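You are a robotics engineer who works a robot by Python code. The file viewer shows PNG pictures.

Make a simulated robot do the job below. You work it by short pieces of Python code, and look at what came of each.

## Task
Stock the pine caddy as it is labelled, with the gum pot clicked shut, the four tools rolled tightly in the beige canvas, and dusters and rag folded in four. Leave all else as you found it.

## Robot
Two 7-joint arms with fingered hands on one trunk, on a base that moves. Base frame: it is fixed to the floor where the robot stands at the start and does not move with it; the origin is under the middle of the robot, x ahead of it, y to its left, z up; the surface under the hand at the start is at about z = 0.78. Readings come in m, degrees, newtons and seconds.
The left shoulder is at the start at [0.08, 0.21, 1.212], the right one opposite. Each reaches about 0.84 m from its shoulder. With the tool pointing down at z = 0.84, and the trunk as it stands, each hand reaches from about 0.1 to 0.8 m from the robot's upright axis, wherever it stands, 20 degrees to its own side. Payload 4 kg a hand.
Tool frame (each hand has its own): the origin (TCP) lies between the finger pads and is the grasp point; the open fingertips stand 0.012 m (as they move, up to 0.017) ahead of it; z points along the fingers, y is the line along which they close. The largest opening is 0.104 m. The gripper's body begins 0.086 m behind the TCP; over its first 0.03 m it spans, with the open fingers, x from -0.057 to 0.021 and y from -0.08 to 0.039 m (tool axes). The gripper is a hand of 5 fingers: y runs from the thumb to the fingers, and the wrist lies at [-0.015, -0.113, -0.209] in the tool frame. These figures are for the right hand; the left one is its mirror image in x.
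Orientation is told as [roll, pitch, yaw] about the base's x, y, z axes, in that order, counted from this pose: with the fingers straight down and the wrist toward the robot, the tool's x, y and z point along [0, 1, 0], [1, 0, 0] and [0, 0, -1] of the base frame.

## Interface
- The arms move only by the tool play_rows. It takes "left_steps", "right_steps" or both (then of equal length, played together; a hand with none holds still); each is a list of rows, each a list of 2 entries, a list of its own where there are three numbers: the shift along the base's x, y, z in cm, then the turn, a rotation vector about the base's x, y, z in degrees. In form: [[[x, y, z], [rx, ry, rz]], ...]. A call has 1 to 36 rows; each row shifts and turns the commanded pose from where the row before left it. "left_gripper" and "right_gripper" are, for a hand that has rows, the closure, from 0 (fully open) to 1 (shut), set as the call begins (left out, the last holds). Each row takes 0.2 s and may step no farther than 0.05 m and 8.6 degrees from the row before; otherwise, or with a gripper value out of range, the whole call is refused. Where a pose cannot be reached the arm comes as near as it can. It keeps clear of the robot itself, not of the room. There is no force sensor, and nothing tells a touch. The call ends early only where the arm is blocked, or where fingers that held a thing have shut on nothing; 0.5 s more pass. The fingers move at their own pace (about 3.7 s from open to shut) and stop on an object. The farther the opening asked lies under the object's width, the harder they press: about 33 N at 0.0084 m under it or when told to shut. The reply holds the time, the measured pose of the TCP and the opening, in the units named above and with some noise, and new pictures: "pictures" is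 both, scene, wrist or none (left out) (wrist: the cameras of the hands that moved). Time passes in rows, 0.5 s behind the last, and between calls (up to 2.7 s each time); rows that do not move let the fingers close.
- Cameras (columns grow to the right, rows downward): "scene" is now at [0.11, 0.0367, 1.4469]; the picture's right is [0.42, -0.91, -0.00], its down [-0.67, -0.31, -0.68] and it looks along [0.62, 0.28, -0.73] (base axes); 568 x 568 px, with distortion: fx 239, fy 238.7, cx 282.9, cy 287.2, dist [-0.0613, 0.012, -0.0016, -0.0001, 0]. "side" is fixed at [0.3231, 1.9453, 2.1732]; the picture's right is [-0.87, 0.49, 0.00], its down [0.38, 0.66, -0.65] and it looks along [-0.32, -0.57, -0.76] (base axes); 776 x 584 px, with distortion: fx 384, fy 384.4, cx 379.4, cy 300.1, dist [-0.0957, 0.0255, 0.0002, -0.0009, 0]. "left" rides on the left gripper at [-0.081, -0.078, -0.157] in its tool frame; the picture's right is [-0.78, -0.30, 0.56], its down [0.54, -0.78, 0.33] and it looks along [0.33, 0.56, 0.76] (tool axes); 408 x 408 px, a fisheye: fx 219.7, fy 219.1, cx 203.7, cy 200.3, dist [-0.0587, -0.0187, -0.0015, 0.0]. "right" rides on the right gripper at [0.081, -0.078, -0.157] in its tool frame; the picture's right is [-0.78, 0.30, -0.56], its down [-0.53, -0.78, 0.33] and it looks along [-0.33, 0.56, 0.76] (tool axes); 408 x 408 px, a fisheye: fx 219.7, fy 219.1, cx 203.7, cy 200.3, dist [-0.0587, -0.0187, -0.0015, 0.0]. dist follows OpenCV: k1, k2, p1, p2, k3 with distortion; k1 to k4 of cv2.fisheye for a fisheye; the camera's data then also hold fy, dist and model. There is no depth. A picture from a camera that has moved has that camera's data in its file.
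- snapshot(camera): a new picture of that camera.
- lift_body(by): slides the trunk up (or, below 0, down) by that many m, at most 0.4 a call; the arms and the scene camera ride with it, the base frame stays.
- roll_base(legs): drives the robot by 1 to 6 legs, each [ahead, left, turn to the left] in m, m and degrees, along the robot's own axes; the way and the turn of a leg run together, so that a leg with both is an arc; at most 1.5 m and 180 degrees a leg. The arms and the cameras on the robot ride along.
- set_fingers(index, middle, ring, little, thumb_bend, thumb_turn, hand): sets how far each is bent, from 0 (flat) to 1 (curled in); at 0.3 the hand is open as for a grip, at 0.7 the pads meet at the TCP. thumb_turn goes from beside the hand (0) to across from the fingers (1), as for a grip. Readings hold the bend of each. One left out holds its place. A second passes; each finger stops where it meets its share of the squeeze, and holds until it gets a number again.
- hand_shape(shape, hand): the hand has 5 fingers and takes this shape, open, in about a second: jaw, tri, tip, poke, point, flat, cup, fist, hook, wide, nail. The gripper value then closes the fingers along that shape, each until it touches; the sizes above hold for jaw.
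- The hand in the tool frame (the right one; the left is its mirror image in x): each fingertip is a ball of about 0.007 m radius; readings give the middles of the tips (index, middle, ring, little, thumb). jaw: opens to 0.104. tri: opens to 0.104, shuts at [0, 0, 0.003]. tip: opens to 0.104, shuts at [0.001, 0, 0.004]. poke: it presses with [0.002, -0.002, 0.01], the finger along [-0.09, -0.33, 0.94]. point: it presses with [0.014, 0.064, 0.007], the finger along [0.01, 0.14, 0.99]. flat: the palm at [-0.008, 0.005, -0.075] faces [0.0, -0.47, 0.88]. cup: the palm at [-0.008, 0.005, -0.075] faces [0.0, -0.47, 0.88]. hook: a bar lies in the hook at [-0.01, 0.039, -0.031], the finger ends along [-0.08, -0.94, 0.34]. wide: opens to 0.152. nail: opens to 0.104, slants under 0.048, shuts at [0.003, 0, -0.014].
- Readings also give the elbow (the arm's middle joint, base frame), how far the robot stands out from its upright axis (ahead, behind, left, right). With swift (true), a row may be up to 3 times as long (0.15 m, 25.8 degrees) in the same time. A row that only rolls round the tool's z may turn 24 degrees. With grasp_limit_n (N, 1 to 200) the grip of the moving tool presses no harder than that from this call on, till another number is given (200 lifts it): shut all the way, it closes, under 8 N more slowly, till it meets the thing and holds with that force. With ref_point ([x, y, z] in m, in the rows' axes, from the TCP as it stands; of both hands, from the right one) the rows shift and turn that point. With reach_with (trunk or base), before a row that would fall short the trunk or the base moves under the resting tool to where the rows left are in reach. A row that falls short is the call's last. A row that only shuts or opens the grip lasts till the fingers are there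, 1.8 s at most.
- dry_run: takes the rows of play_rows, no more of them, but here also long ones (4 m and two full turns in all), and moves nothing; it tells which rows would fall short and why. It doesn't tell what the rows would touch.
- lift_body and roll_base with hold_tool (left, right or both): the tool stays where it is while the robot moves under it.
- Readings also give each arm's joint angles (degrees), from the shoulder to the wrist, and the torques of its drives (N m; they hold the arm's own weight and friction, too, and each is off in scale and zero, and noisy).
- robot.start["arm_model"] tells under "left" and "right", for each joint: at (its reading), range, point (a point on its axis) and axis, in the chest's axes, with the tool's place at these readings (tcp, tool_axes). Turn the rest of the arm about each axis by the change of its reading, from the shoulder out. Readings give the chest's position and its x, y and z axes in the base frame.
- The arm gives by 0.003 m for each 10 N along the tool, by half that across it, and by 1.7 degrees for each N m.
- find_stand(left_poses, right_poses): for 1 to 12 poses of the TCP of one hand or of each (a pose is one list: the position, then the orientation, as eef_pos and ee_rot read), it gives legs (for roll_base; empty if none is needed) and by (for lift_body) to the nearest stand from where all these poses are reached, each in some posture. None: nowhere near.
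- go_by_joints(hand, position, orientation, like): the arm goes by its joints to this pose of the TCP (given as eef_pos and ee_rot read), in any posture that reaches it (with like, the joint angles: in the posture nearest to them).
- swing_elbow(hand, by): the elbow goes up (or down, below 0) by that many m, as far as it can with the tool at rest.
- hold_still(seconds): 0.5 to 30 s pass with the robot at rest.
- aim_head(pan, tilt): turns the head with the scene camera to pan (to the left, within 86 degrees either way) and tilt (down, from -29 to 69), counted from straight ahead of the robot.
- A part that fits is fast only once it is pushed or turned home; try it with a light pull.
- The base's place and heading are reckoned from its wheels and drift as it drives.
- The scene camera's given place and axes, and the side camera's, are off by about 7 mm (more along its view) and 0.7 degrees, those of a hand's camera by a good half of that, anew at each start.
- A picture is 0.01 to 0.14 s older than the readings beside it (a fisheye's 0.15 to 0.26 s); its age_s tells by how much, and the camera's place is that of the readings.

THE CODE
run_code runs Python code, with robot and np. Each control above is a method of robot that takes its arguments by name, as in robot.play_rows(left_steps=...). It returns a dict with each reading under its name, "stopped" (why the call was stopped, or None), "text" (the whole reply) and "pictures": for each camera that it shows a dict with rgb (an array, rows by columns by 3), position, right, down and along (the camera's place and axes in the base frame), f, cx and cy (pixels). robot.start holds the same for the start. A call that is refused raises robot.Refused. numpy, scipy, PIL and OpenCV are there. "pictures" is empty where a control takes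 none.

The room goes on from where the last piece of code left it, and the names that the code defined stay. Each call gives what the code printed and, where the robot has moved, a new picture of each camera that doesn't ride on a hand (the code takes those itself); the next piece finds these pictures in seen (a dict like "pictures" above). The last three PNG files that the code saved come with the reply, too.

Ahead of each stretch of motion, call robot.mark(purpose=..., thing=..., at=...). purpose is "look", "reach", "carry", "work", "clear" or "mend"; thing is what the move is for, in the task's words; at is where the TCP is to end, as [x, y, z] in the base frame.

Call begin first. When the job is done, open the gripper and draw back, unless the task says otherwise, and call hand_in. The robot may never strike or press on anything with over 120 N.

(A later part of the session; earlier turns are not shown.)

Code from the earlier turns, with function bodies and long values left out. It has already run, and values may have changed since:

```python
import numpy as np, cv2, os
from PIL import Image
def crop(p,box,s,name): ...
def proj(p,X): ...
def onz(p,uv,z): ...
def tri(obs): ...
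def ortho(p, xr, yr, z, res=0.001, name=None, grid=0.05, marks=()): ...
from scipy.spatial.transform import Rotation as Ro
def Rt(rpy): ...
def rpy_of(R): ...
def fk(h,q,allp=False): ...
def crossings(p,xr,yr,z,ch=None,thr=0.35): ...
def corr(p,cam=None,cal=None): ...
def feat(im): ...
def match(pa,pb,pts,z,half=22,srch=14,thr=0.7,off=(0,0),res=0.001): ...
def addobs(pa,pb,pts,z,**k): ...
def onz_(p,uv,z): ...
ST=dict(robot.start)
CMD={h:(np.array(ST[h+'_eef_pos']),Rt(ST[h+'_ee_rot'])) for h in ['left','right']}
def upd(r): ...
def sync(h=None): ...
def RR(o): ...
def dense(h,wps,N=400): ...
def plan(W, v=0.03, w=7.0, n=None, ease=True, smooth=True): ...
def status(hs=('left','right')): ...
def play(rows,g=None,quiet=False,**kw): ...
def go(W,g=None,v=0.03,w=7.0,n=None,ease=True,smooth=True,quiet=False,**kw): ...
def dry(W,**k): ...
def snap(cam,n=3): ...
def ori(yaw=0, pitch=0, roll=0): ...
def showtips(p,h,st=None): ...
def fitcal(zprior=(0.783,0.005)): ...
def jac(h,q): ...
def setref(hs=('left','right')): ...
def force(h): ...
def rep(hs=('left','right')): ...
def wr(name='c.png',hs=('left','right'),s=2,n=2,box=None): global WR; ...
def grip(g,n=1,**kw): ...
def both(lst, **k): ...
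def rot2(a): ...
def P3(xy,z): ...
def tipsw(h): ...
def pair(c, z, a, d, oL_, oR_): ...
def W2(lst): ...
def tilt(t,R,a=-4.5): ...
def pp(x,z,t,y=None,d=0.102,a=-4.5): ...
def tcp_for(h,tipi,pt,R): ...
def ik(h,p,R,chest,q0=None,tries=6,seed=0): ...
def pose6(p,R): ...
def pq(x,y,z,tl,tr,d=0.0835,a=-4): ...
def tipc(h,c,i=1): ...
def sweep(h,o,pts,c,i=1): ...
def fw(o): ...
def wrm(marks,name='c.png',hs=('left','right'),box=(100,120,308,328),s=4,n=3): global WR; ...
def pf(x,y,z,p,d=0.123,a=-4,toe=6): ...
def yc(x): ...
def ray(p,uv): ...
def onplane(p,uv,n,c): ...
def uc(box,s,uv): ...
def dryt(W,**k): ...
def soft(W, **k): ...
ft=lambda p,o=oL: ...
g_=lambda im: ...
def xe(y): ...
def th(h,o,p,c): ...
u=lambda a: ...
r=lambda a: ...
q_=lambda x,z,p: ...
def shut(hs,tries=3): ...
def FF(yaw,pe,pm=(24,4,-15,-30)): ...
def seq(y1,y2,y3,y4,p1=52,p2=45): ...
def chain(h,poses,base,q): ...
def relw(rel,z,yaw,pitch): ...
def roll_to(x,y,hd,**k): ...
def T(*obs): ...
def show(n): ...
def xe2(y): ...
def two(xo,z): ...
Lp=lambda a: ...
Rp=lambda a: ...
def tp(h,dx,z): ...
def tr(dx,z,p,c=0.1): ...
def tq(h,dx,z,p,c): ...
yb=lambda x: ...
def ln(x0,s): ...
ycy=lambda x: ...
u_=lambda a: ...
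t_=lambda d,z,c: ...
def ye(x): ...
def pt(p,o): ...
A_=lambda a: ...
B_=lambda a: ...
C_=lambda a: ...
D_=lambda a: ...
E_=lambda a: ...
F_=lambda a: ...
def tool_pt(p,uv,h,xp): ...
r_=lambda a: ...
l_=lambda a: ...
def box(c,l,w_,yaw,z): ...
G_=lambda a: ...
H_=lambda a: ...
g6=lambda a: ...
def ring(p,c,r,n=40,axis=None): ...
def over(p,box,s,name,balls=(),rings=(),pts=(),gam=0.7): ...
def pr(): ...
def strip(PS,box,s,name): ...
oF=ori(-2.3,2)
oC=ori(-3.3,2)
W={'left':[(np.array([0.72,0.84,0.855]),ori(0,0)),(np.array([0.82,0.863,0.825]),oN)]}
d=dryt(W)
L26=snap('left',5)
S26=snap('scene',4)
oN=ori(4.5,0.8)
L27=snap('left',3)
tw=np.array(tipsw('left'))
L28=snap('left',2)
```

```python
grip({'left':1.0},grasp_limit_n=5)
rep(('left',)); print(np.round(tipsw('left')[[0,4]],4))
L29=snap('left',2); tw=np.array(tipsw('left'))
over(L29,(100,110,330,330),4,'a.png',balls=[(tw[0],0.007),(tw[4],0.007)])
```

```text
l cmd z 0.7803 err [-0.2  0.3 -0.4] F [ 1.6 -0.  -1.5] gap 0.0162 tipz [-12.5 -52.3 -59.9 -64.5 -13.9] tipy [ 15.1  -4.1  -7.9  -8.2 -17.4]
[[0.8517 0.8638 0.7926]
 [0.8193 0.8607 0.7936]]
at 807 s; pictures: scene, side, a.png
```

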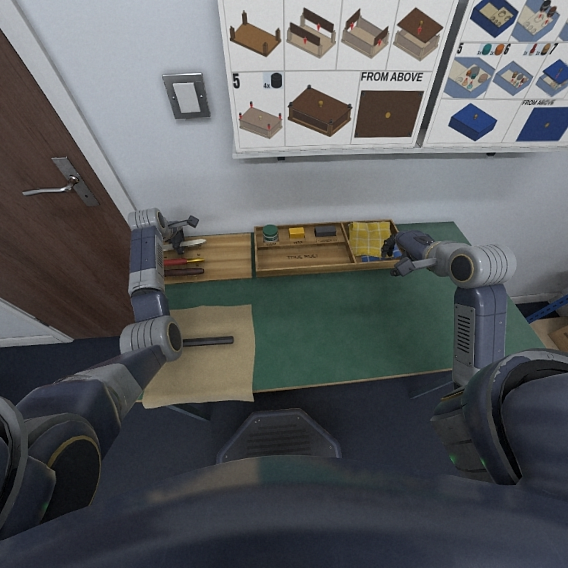

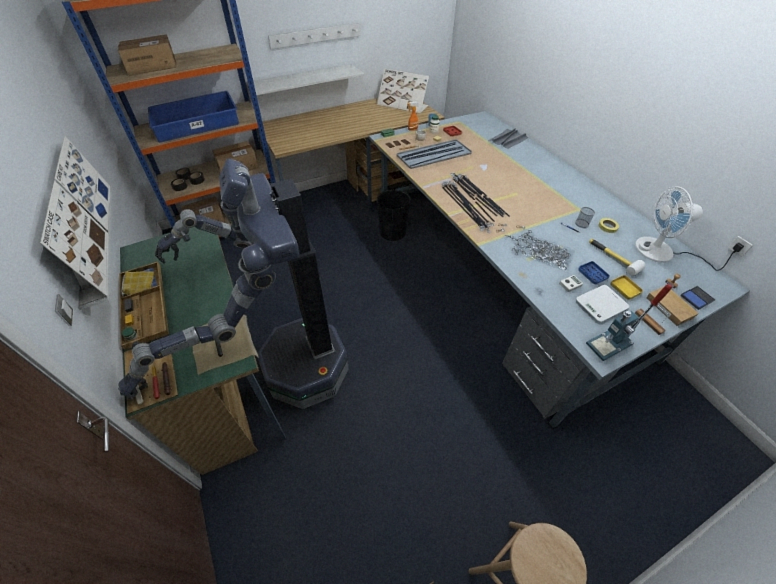

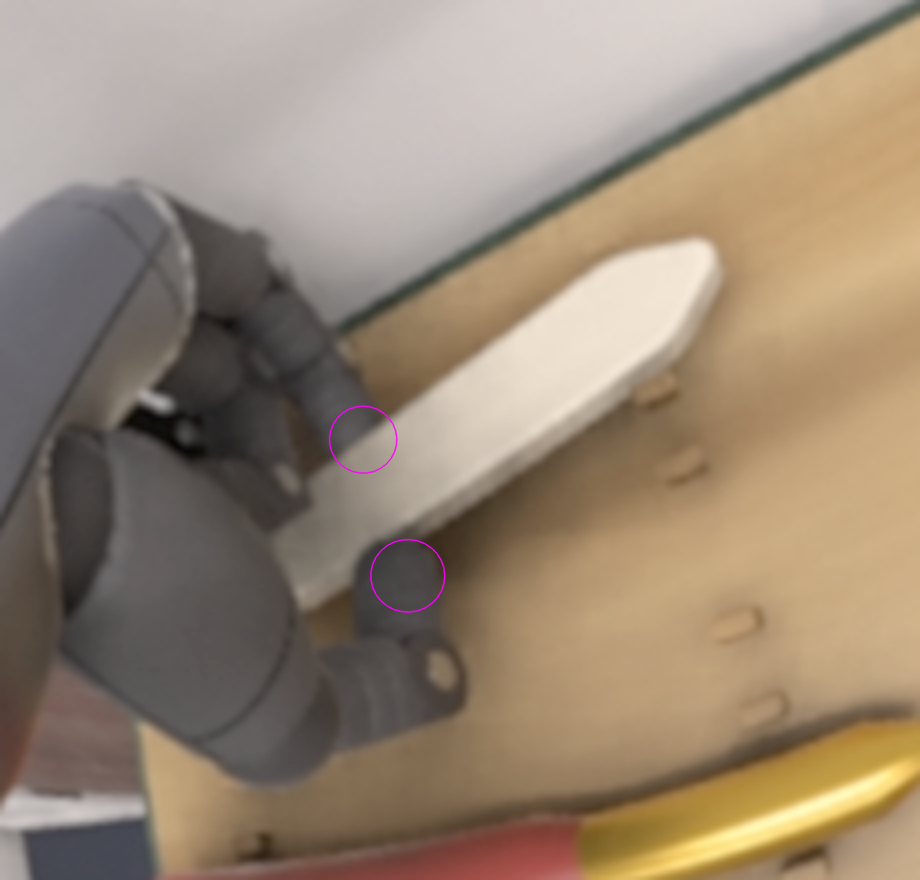

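```python
robot.mark(purpose="carry",thing="four tools",at=[0.408,0.781,0.775])
soft({'left':[(CMD['left'][0]+[-0.001,0,0.016],None)]},n=2,quiet=True); rep(('left',))
L30=snap('left',4); tw=np.array(tipsw('left')); print(np.round(tw[[0,4]],4))
over(L30,(100,110,330,330),4,'a.png',balls=[(tw[0],0.007),(tw[4],0.007)])
S30=snap('scene',4); Image.fromarray(g_(ortho(S30,(0.68,0.91),(0.74,0.98),0.812,res=0.0003,grid=0.01))).save('c.png')
Image.fromarray(g_(ortho(L30,(0.78,0.89),(0.76,0.96),tw[0][2]+0.005,res=0.0002,grid=0.01,marks=[tw[0],tw[4]]))).save('b.png')
```

```text
l cmd z 0.7963 err [ 0.5 -0.1  0.1] F [ 1.1  0.  -1.6] gap 0.0158 tipz [-12.5 -57.  -63.6 -68.8 -15.4] tipy [ 15.1  -2.8  -6.   -5.9 -16.6]
[[0.8514 0.8634 0.8091]
 [0.8197 0.8611 0.8116]]
at 808 s; pictures: scene, side, a.png, c.png, b.png
```

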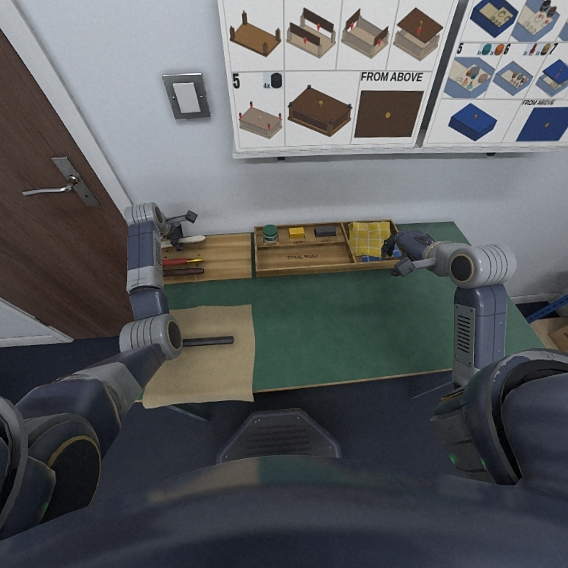

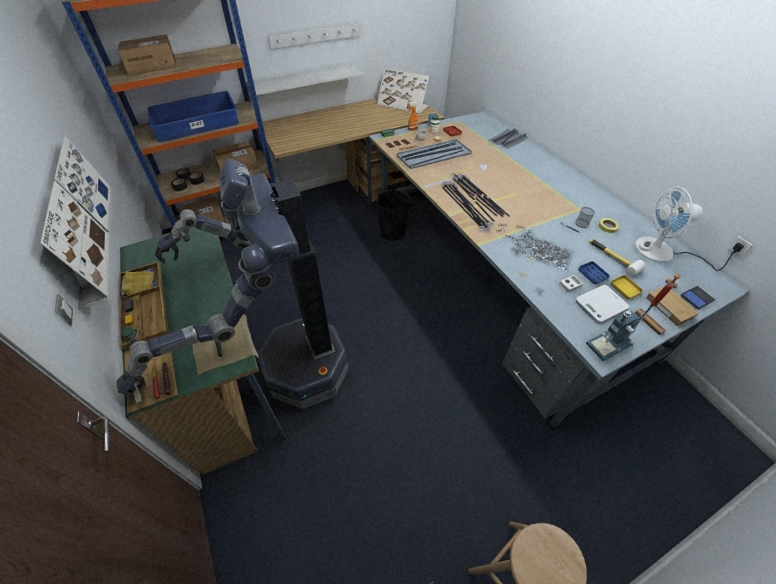

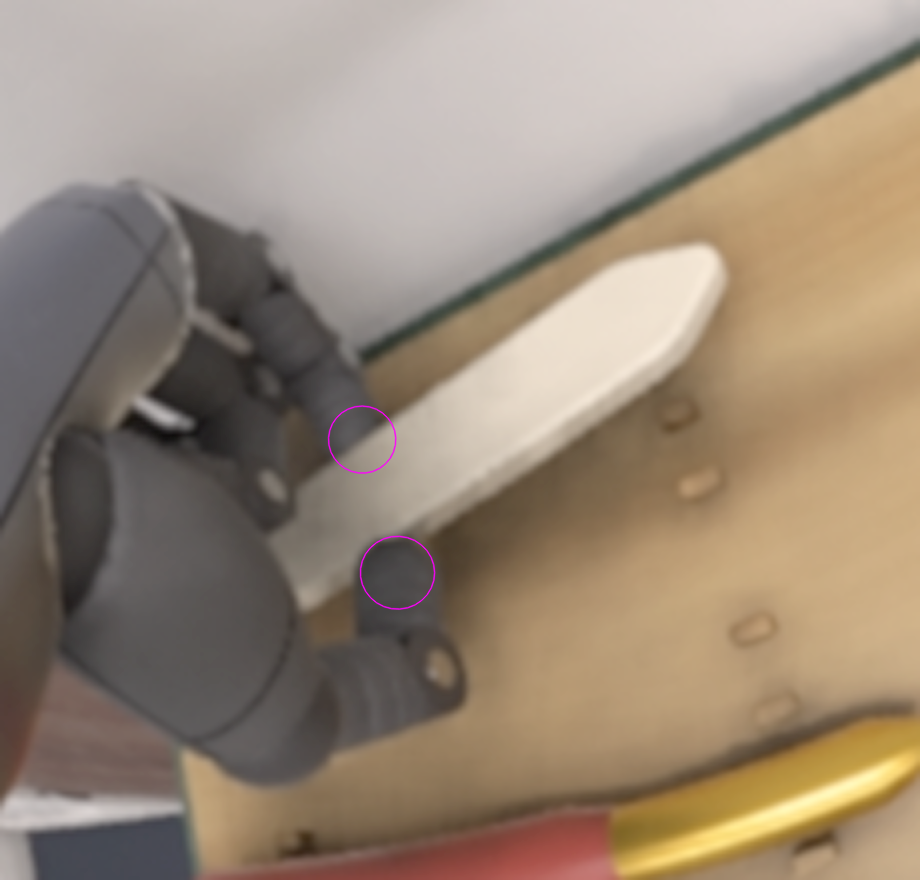

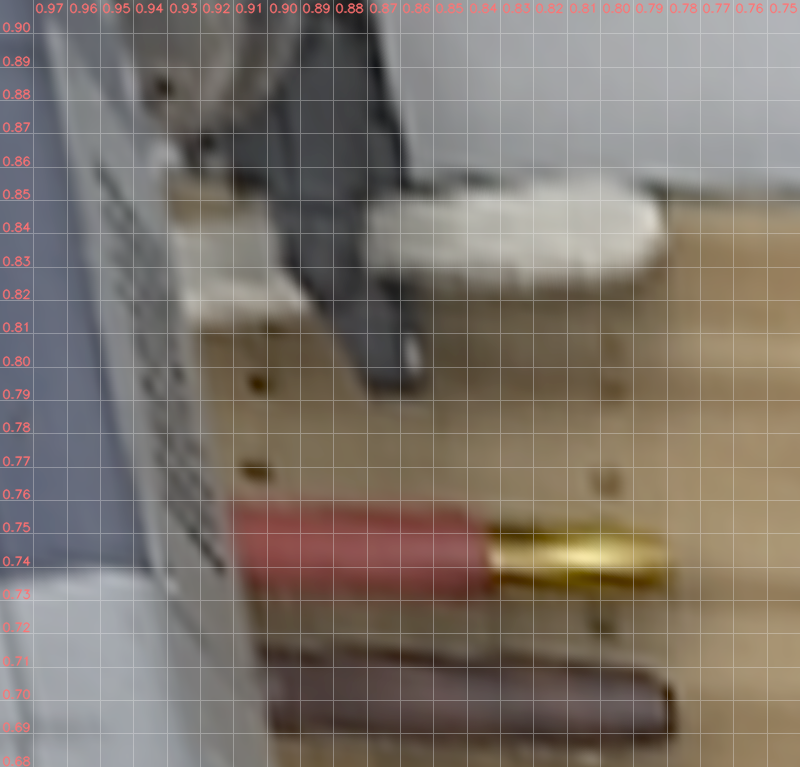

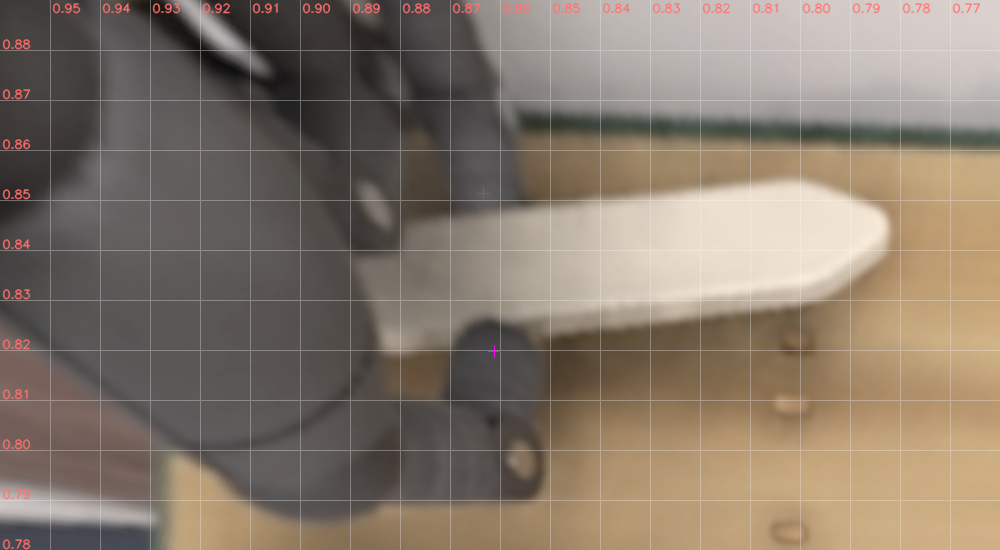

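```python
oN2=ori(-5,0.8)
W={'left':[(np.array([0.82,0.862,0.822]),None),(np.array([0.64,0.825,0.828]),ori(0,0.8)),(np.array([0.44,0.787,0.812]),oN2),(np.array([0.4105,0.7835,0.795]),oN2),(np.array([0.410,0.7835,0.782]),oN2)]}
d=dryt(W); print(d)
go(W,v=0.025); setref()
go({'left':[(np.array([0.410,0.7835,0.7755]),oN2)]},v=0.003,quiet=True); rep(('left',))
L31=snap('left',2); tw=np.array(tipsw('left')); print(np.round(tw[[0,4]],4))
ortho(L31,(0.30,0.62),(0.60,0.96),0.790,res=0.0004,name='a.png',grid=0.02)
over(L31,(100,110,330,330),4,'b.png',balls=[(tw[0],0.007),(tw[4],0.007)])
```

```text
every row is in reach
left pos [0.41, 0.7838, 0.7823] rot [0.0, -0.7, -5.2] gap 0.0158 err mm [0.  0.3 0.3] q [-4.8, -39.2, -1.2, 139.4, -3.3, -62.5, 4.1] tq [-0.13, -1.97, 0.4, 6.65, 0.05, 0.92, -0.07]
l cmd z 0.7755 err [-0.4  0.4  0.3] F [-0.1 -0.1  0.7] gap 0.0158 tipz [-12.5 -57.  -63.3 -68.8 -15.4] tipy [ 15.1  -2.8  -5.   -5.9 -16.6]
[[0.4242 0.78   0.7885]
 [0.3927 0.7829 0.791 ]]
at 814 s; pictures: scene, side, a.png, b.png
```

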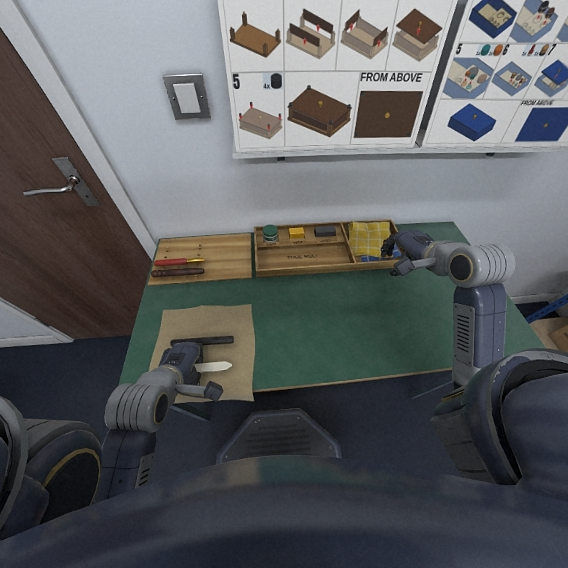

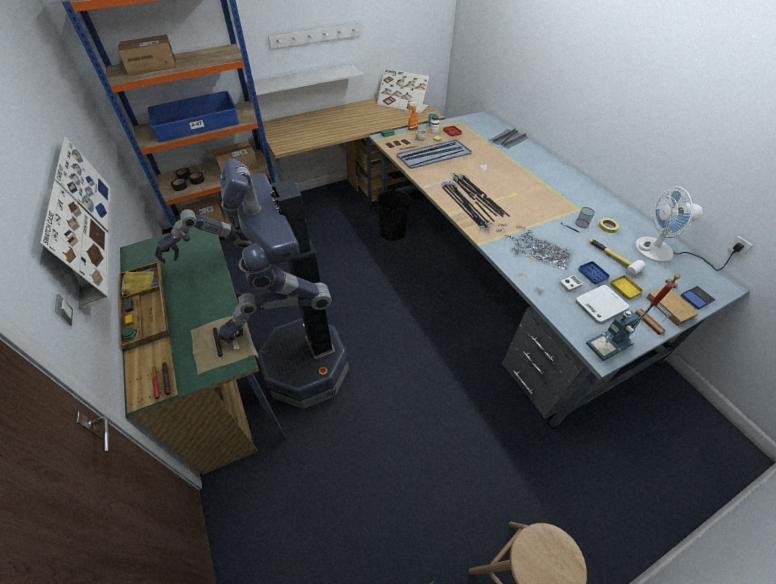

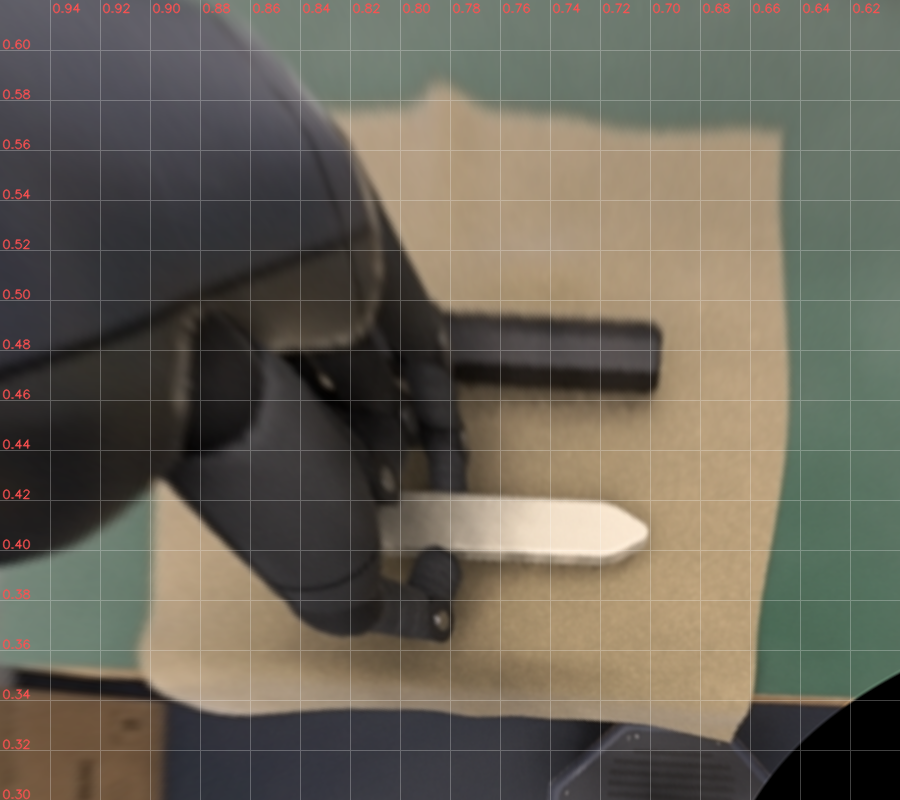

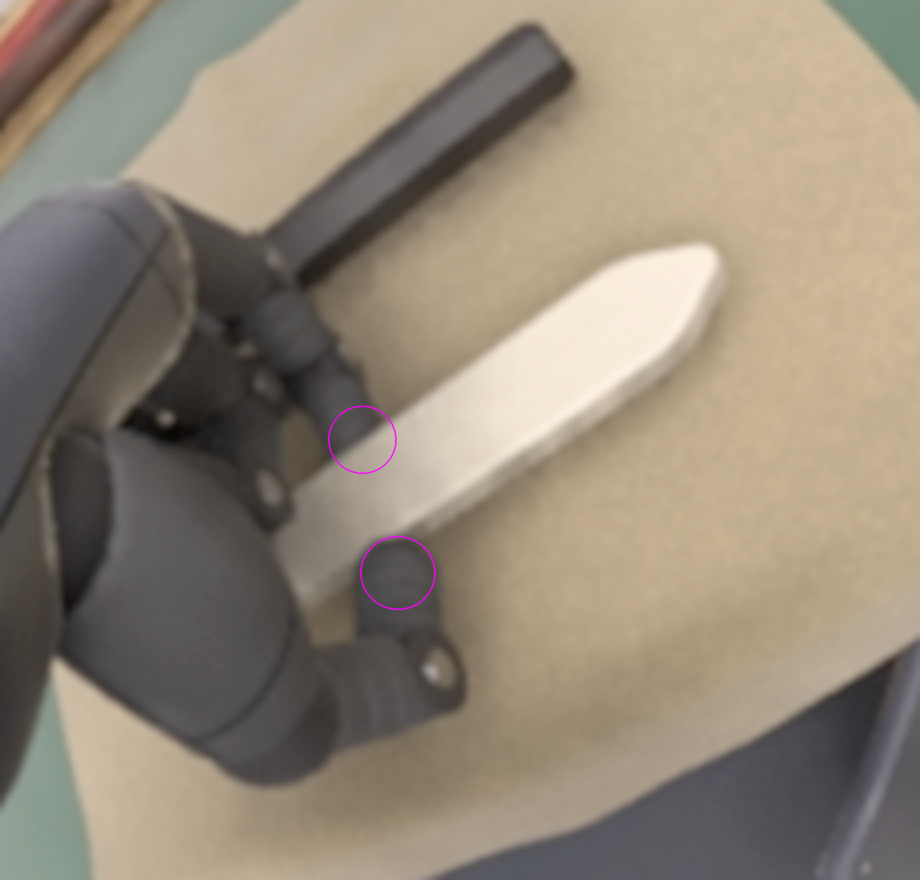

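```python
robot.mark(purpose="clear",thing="four tools",at=[0.47,0.795,0.84])
try: grip({'left':0.68})
except RuntimeError: pass
print(ST['left_finger_gap'])
go({'left':[(np.array([0.411,0.7835,0.806]),oN2),(np.array([0.48,0.797,0.848]),oF)]},v=0.03,quiet=True)
robot.mark(purpose="reach",thing="four tools",at=[0.715,0.864,0.802])
upd(robot.hand_shape(shape='tri',hand='left'))
W={'left':[(np.array([0.64,0.845,0.85]),oF),(np.array([0.7135,0.864,0.828]),oF)]}
go(W,g={'left':0.67},v=0.03,n=13,grasp_limit_n=10)
L32=snap('left',4); S32=snap('scene',4); tw=np.array(tipsw('left')); print(np.array(ST['left_fingertips'])[[0,1,4]])
Image.fromarray(g_(ortho(L32,(0.67,0.80),(0.76,0.96),0.7995,res=0.0002,grid=0.01))).save('b.png')
ortho(S32,(0.28,0.68),(0.58,1.0),0.79,res=0.0005,name='c.png',grid=0.02)
```

```text
0.0331
left pos [0.6496, 0.8518, 0.7956] rot [0.0, -1.0, -4.7] gap 0.0346 err mm [-63.9 -12.2 -32.4] q [3.4, 17.6, 10.8, 100.6, 6.7, -81.1, -15.0] tq [-0.01, 8.04, 0.07, 6.07, 0.29, 0.96, -0.01]
[[-0.0082  0.0243  0.0041]
 [ 0.0089  0.0239  0.0041]
 [ 0.0014 -0.0249  0.0032]]
at 820 s; pictures: scene, side, b.png, c.png
```

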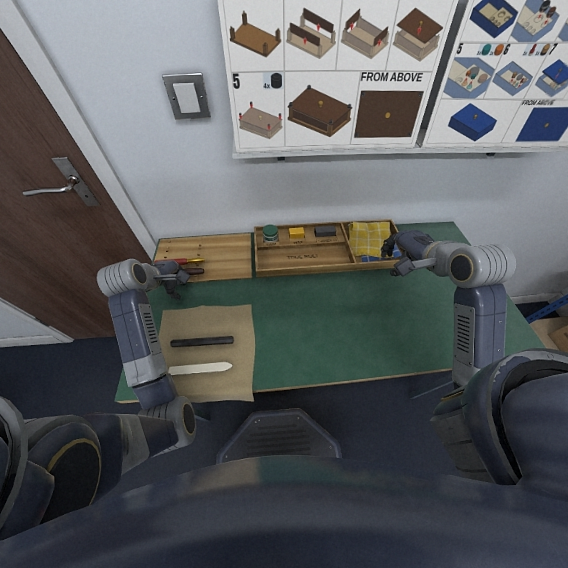

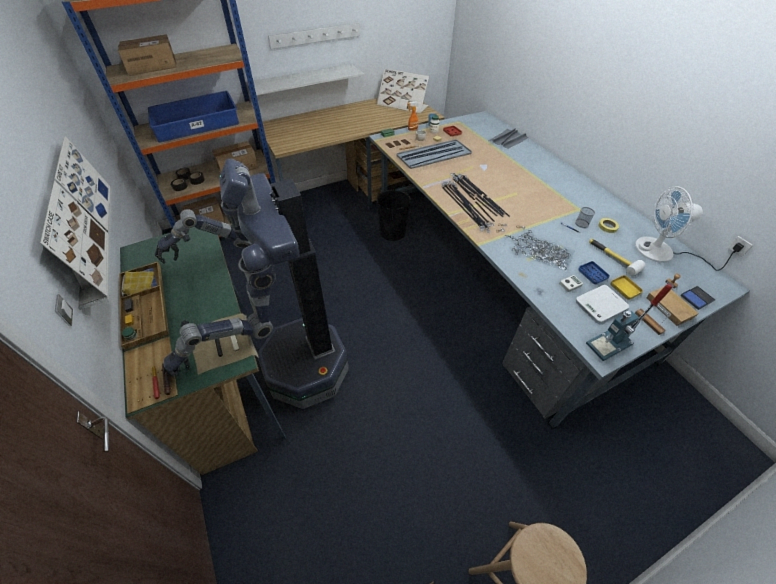

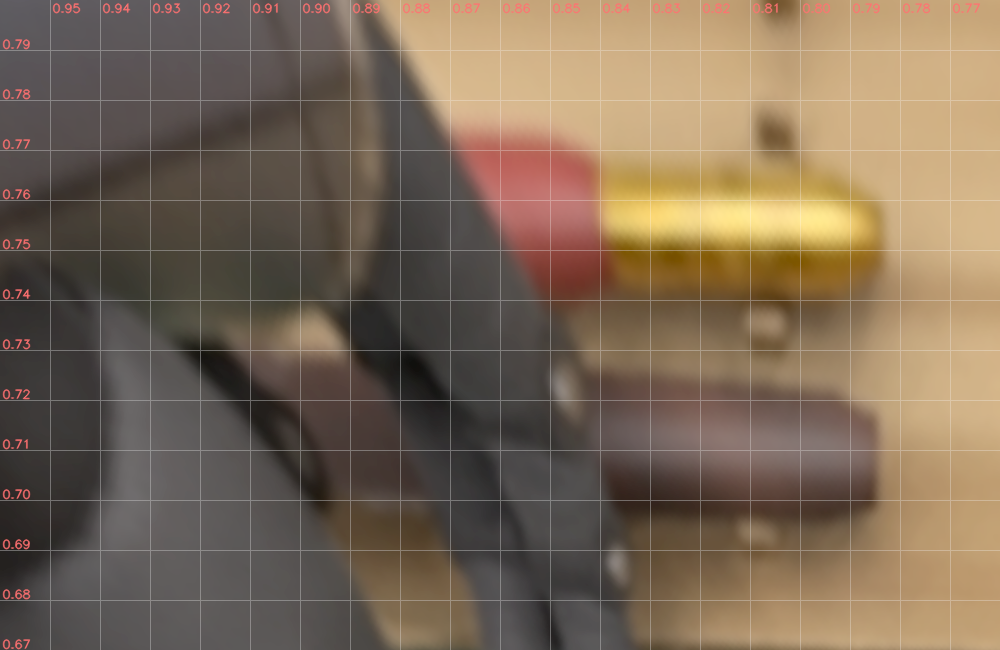

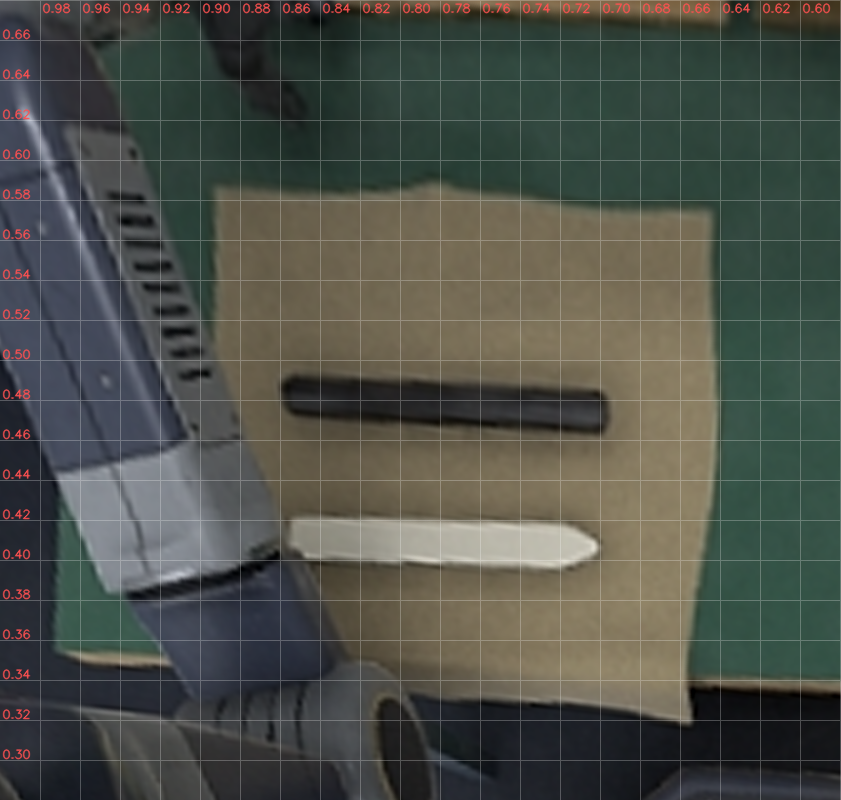

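```python
print({k:ST[k] for k in ST if 'reach' in k or 'short' in k})
print(ST['left_elbow'],ST['left_joint angles'])
over(L32,(0,0,408,408),2,'a.png')
```

```text
{'right hand out of reach, approached as far as the arm can': "row 18 (row 18: the arm would meet the robot's body; short by 0.006 m and 0.0 degrees)", 'left hand out of reach, approached as far as the arm can': "row 3 (row 3: the arm would meet the robot's body; short by 0.022 m and 1.0 degrees)"}
[0.282, 0.822, 0.845] [3.4, 17.6, 10.8, 100.6, 6.7, -81.1, -15.0]
at 820 s; pictures: a.png
```

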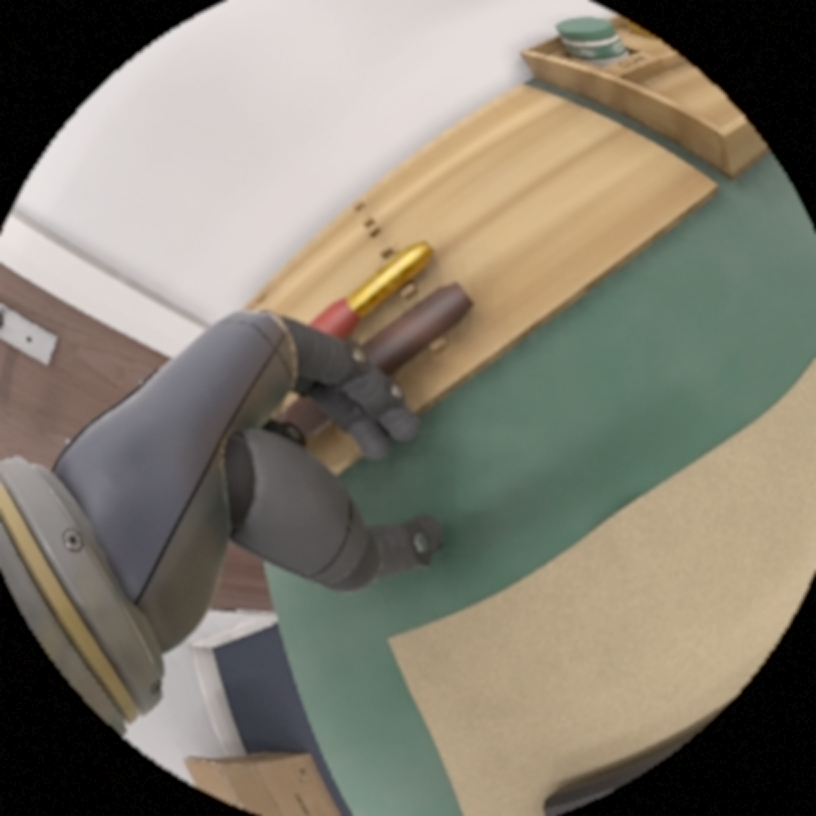

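```python
def play(rows,g=None,quiet=False,**kw):
    n=len(next(iter(rows.values()))); r=None
    for i in range(0,n,36):
        a={h+'_steps':rows[h][i:i+36] for h in rows}
        if g and i==0: a.update({h+'_gripper':float(g[h]) for h in g})
        r=upd(robot.play_rows(**a,**kw))
        for h in rows:
            p,R=CMD[h]
            for d,w_ in rows[h][i:i+36]: p=p+np.array(d)/100; R=Ro.from_rotvec(w_,degrees=True).as_matrix()@R
            CMD[h]=(p,R)
        short=[(k,r[k]) for k in r if 'out of reach' in k]
        if r['stopped'] or short:
            print('STOPPED',r['stopped'],short); status(list(rows))
            for h in rows: sync(h)
            raise RuntimeError('short' if short else 'stopped')
    if not quiet: status(list(rows))
    return r
def sgo(W,**k):
    d=dryt(W)
    if not d.startswith('every'): raise ValueError('dry run: '+d)
    return go(W,**k)
sync('left')
setref()
sgo({'left':[(np.array([0.652,0.854,0.822]),oF),(np.array([0.690,0.861,0.832]),oF),(np.array([0.7135,0.864,0.824]),oF)]},v=0.02)
L33=snap('left',3); tw=np.array(tipsw('left'))
Image.fromarray(g_(ortho(L33,(0.67,0.80),(0.76,0.96),0.7995,res=0.0002,grid=0.01,marks=tw[[0,1,4]]))).save('b.png')
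```

```text
left pos [0.7131, 0.8637, 0.8243] rot [0.0, -1.8, -2.3] gap 0.0346 err mm [-0.4 -0.3  0.3] q [4.6, 30.5, 10.3, 88.8, 3.7, -81.0, -13.6] tq [0.0, 10.92, -0.12, 5.46, 0.26, 0.96, -0.02]
at 822 s; pictures: scene, side, b.png
```

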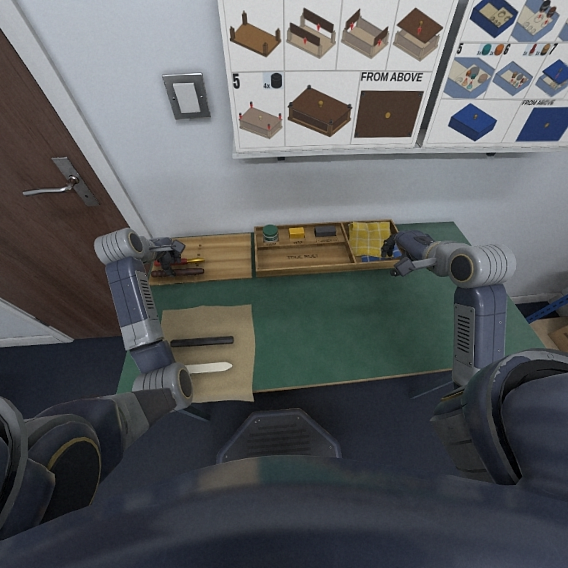

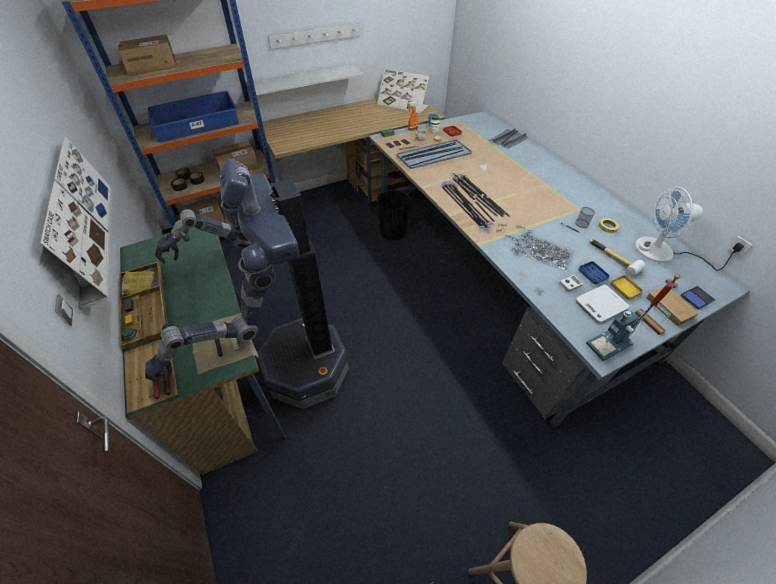

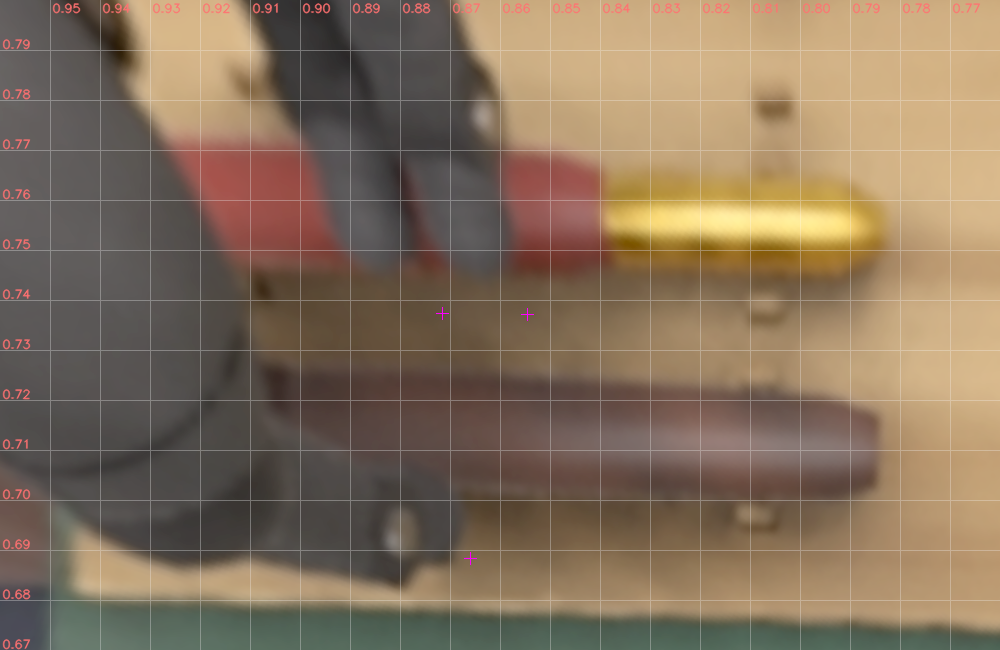

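```python
setref()
go({'left':[(np.array([0.7138,0.8645,0.8022]),oF)]},g={'left':0.70},v=0.008,quiet=True); rep(('left',))
grip({'left':1.0},grasp_limit_n=10); rep(('left',))
if 0.014<ST['left_finger_gap']<0.023:
    robot.mark(purpose="carry",thing="four tools",at=[0.4445,0.780,0.797])
    soft({'left':[(CMD['left'][0]+[0,0,0.012],None)]},v=0.006,quiet=True); rep(('left',))
L34=snap('left',3); tw=np.array(tipsw('left')); print(np.round(tw[[0,1,4]],4))
over(L34,(100,110,330,330),4,'a.png',balls=[(tw[0],0.007),(tw[1],0.007),(tw[4],0.007)])
Image.fromarray(g_(ortho(L34,(0.67,0.80),(0.76,0.96),0.8115,res=0.0002,grid=0.01,marks=tw[[0,1,4]]))).save('b.png')
```

```text
l cmd z 0.8022 err [-0.6 -0.5  2.1] F [0.2 0.5 2.7] gap 0.0328 tipz [  3.2   4.5 -54.2 -61.7   3. ] tipy [ 22.8  22.9  -6.   -7.1 -23.6]
l cmd z 0.8022 err [-0.4 -0.5  0.9] F [ 2.2  0.3 -0.3] gap 0.0169 tipz [  4.2   2.4 -59.6 -66.1   3.3] tipy [ 13.7  13.2  -6.8  -8.  -16.2]
l cmd z 0.8142 err [-0.9 -0.1  0.5] F [ 1.3  0.1 -1.3] gap 0.0112 tipz [  3.2   1.7 -62.5 -68.2   1.4] tipy [ 7.2  8.9 -6.4 -6.8 -8. ]
[[0.7199 0.856  0.8117]
 [0.7222 0.8733 0.8133]
 [0.7049 0.8635 0.813 ]]
at 826 s; pictures: scene, side, a.png, b.png
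```

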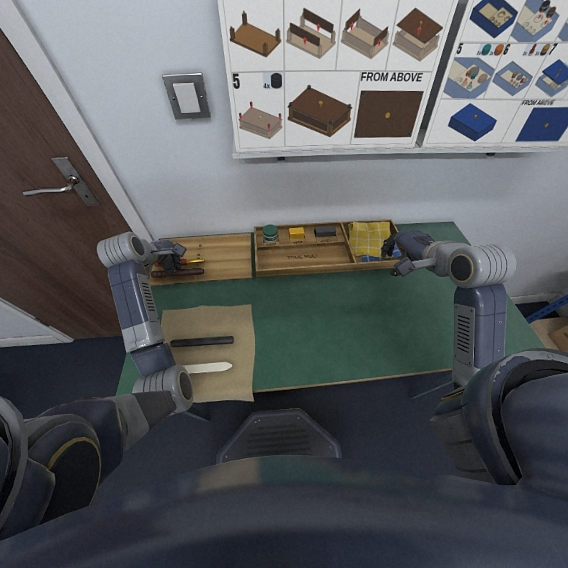

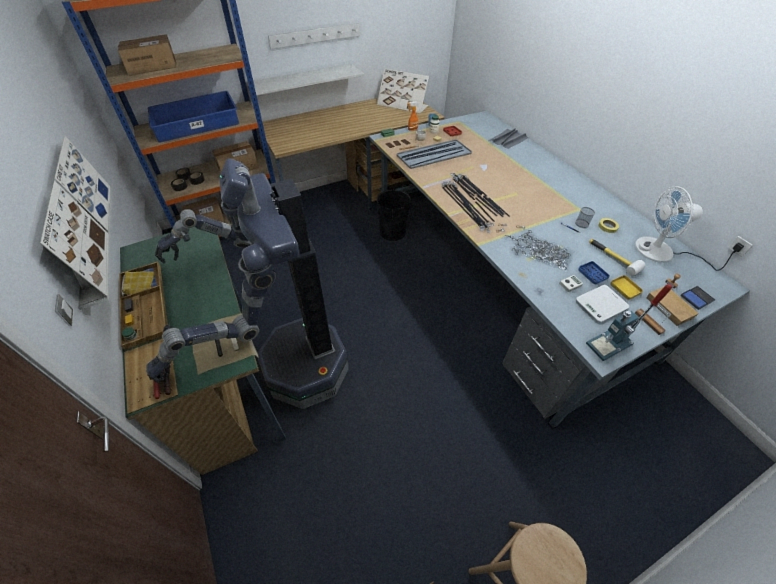

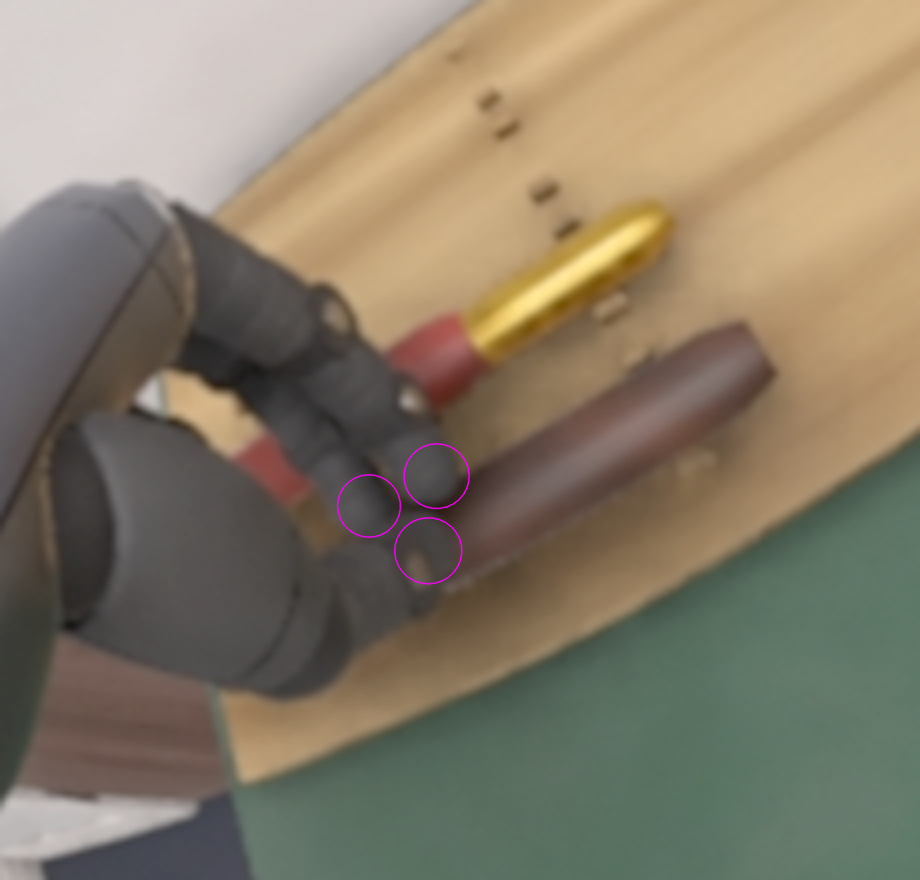

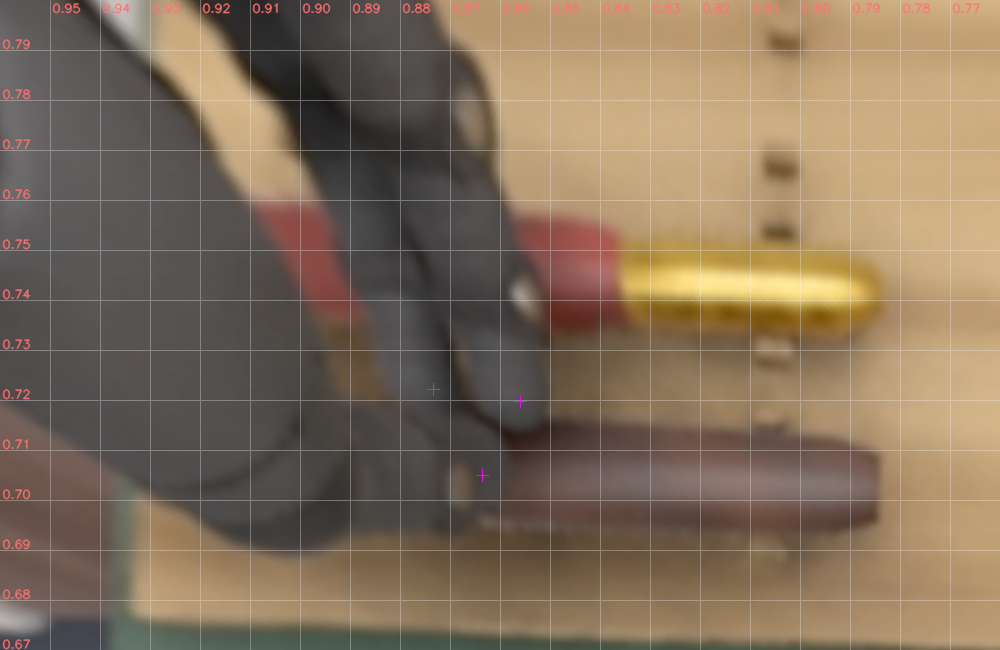

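```python
robot.mark(purpose="mend",thing="four tools",at=[0.712,0.8645,0.7985])
try: go({'left':[(np.array([0.7125,0.8645,0.817]),oF)]},g={'left':0.71},n=5,quiet=True)
except RuntimeError: pass
print(ST['left_finger_gap']); setref()
go({'left':[(np.array([0.7122,0.8645,0.7982]),oF)]},v=0.006,quiet=True); rep(('left',)); print(np.round(tipsw('left')[[0,1,4]],4))
L35=snap('left',2); tw=np.array(tipsw('left'))
over(L35,(100,110,330,330),4,'a.png',balls=[(tw[0],0.007),(tw[1],0.007),(tw[4],0.007)])
```

```text
0.0281
l cmd z 0.7982 err [ 0.5 -0.7  5.7] F [-1.1  0.6  8.6] gap 0.0281 tipz [  3.    2.4 -55.7 -62.    2.5] tipy [ 22.6  20.7  -7.   -8.6 -23.4]
[[0.735  0.8533 0.802 ]
 [0.7338 0.8716 0.8025]
 [0.6895 0.8645 0.8003]]
at 829 s; pictures: scene, side, a.png
```

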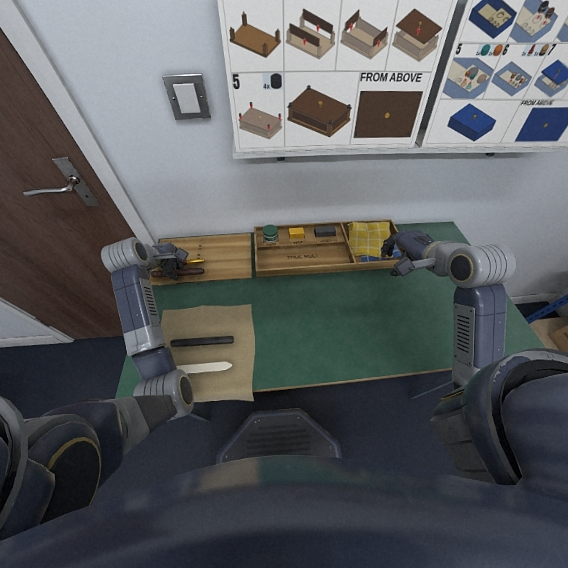

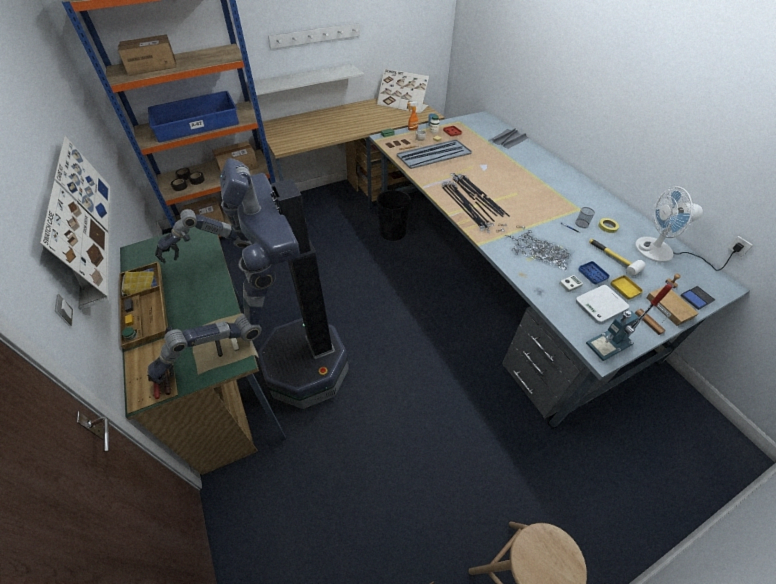

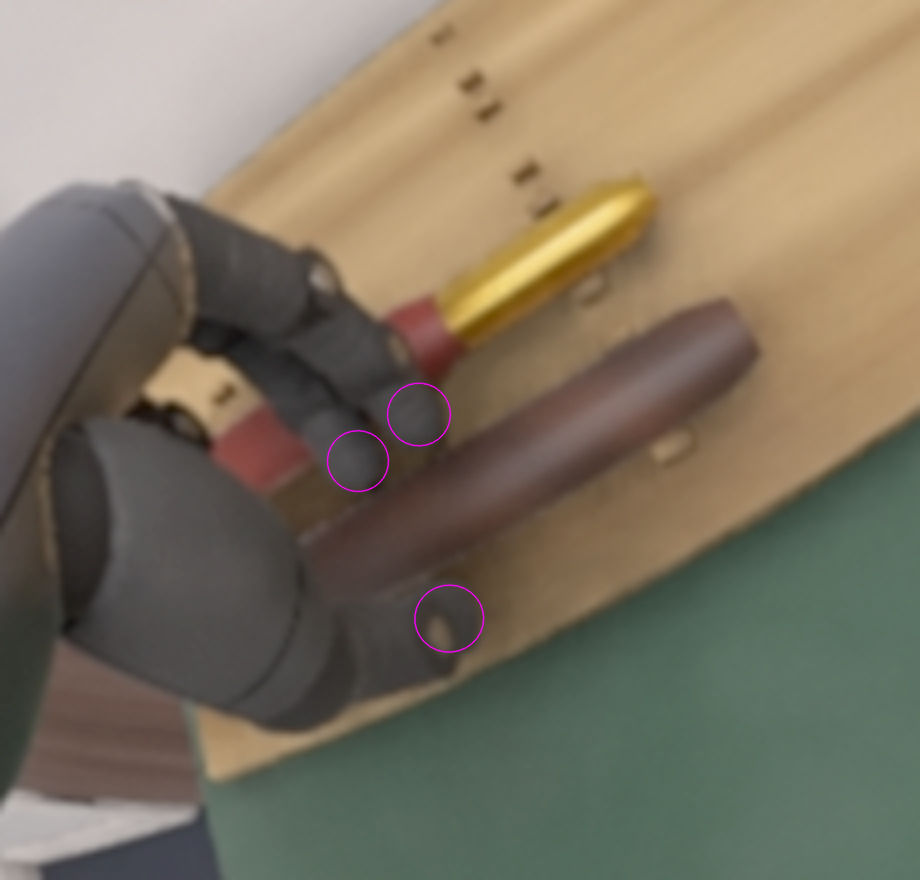

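```python
oF4=ori(-2.3,4)
go({'left':[(np.array([0.7095,0.8645,0.803]),oF4),(np.array([0.7078,0.8645,0.7988]),oF4)]},v=0.003,quiet=True); rep(('left',)); print(np.round(tipsw('left')[[0,1,4]],4))
L35=snap('left',2); tw=np.array(tipsw('left'))
over(L35,(100,110,330,330),4,'a.png',balls=[(tw[0],0.007),(tw[1],0.007),(tw[4],0.007)])
```

```text
l cmd z 0.7988 err [-0.5 -0.9  1.3] F [0.  0.1 1.7] gap 0.0274 tipz [  3.    5.8 -55.7 -62.    2.5] tipy [ 22.6  21.8  -7.   -8.6 -23.4]
[[0.7297 0.8532 0.7987]
 [0.7298 0.8711 0.7959]
 [0.6842 0.8643 0.7959]]
at 830 s; pictures: scene, side, a.png
```

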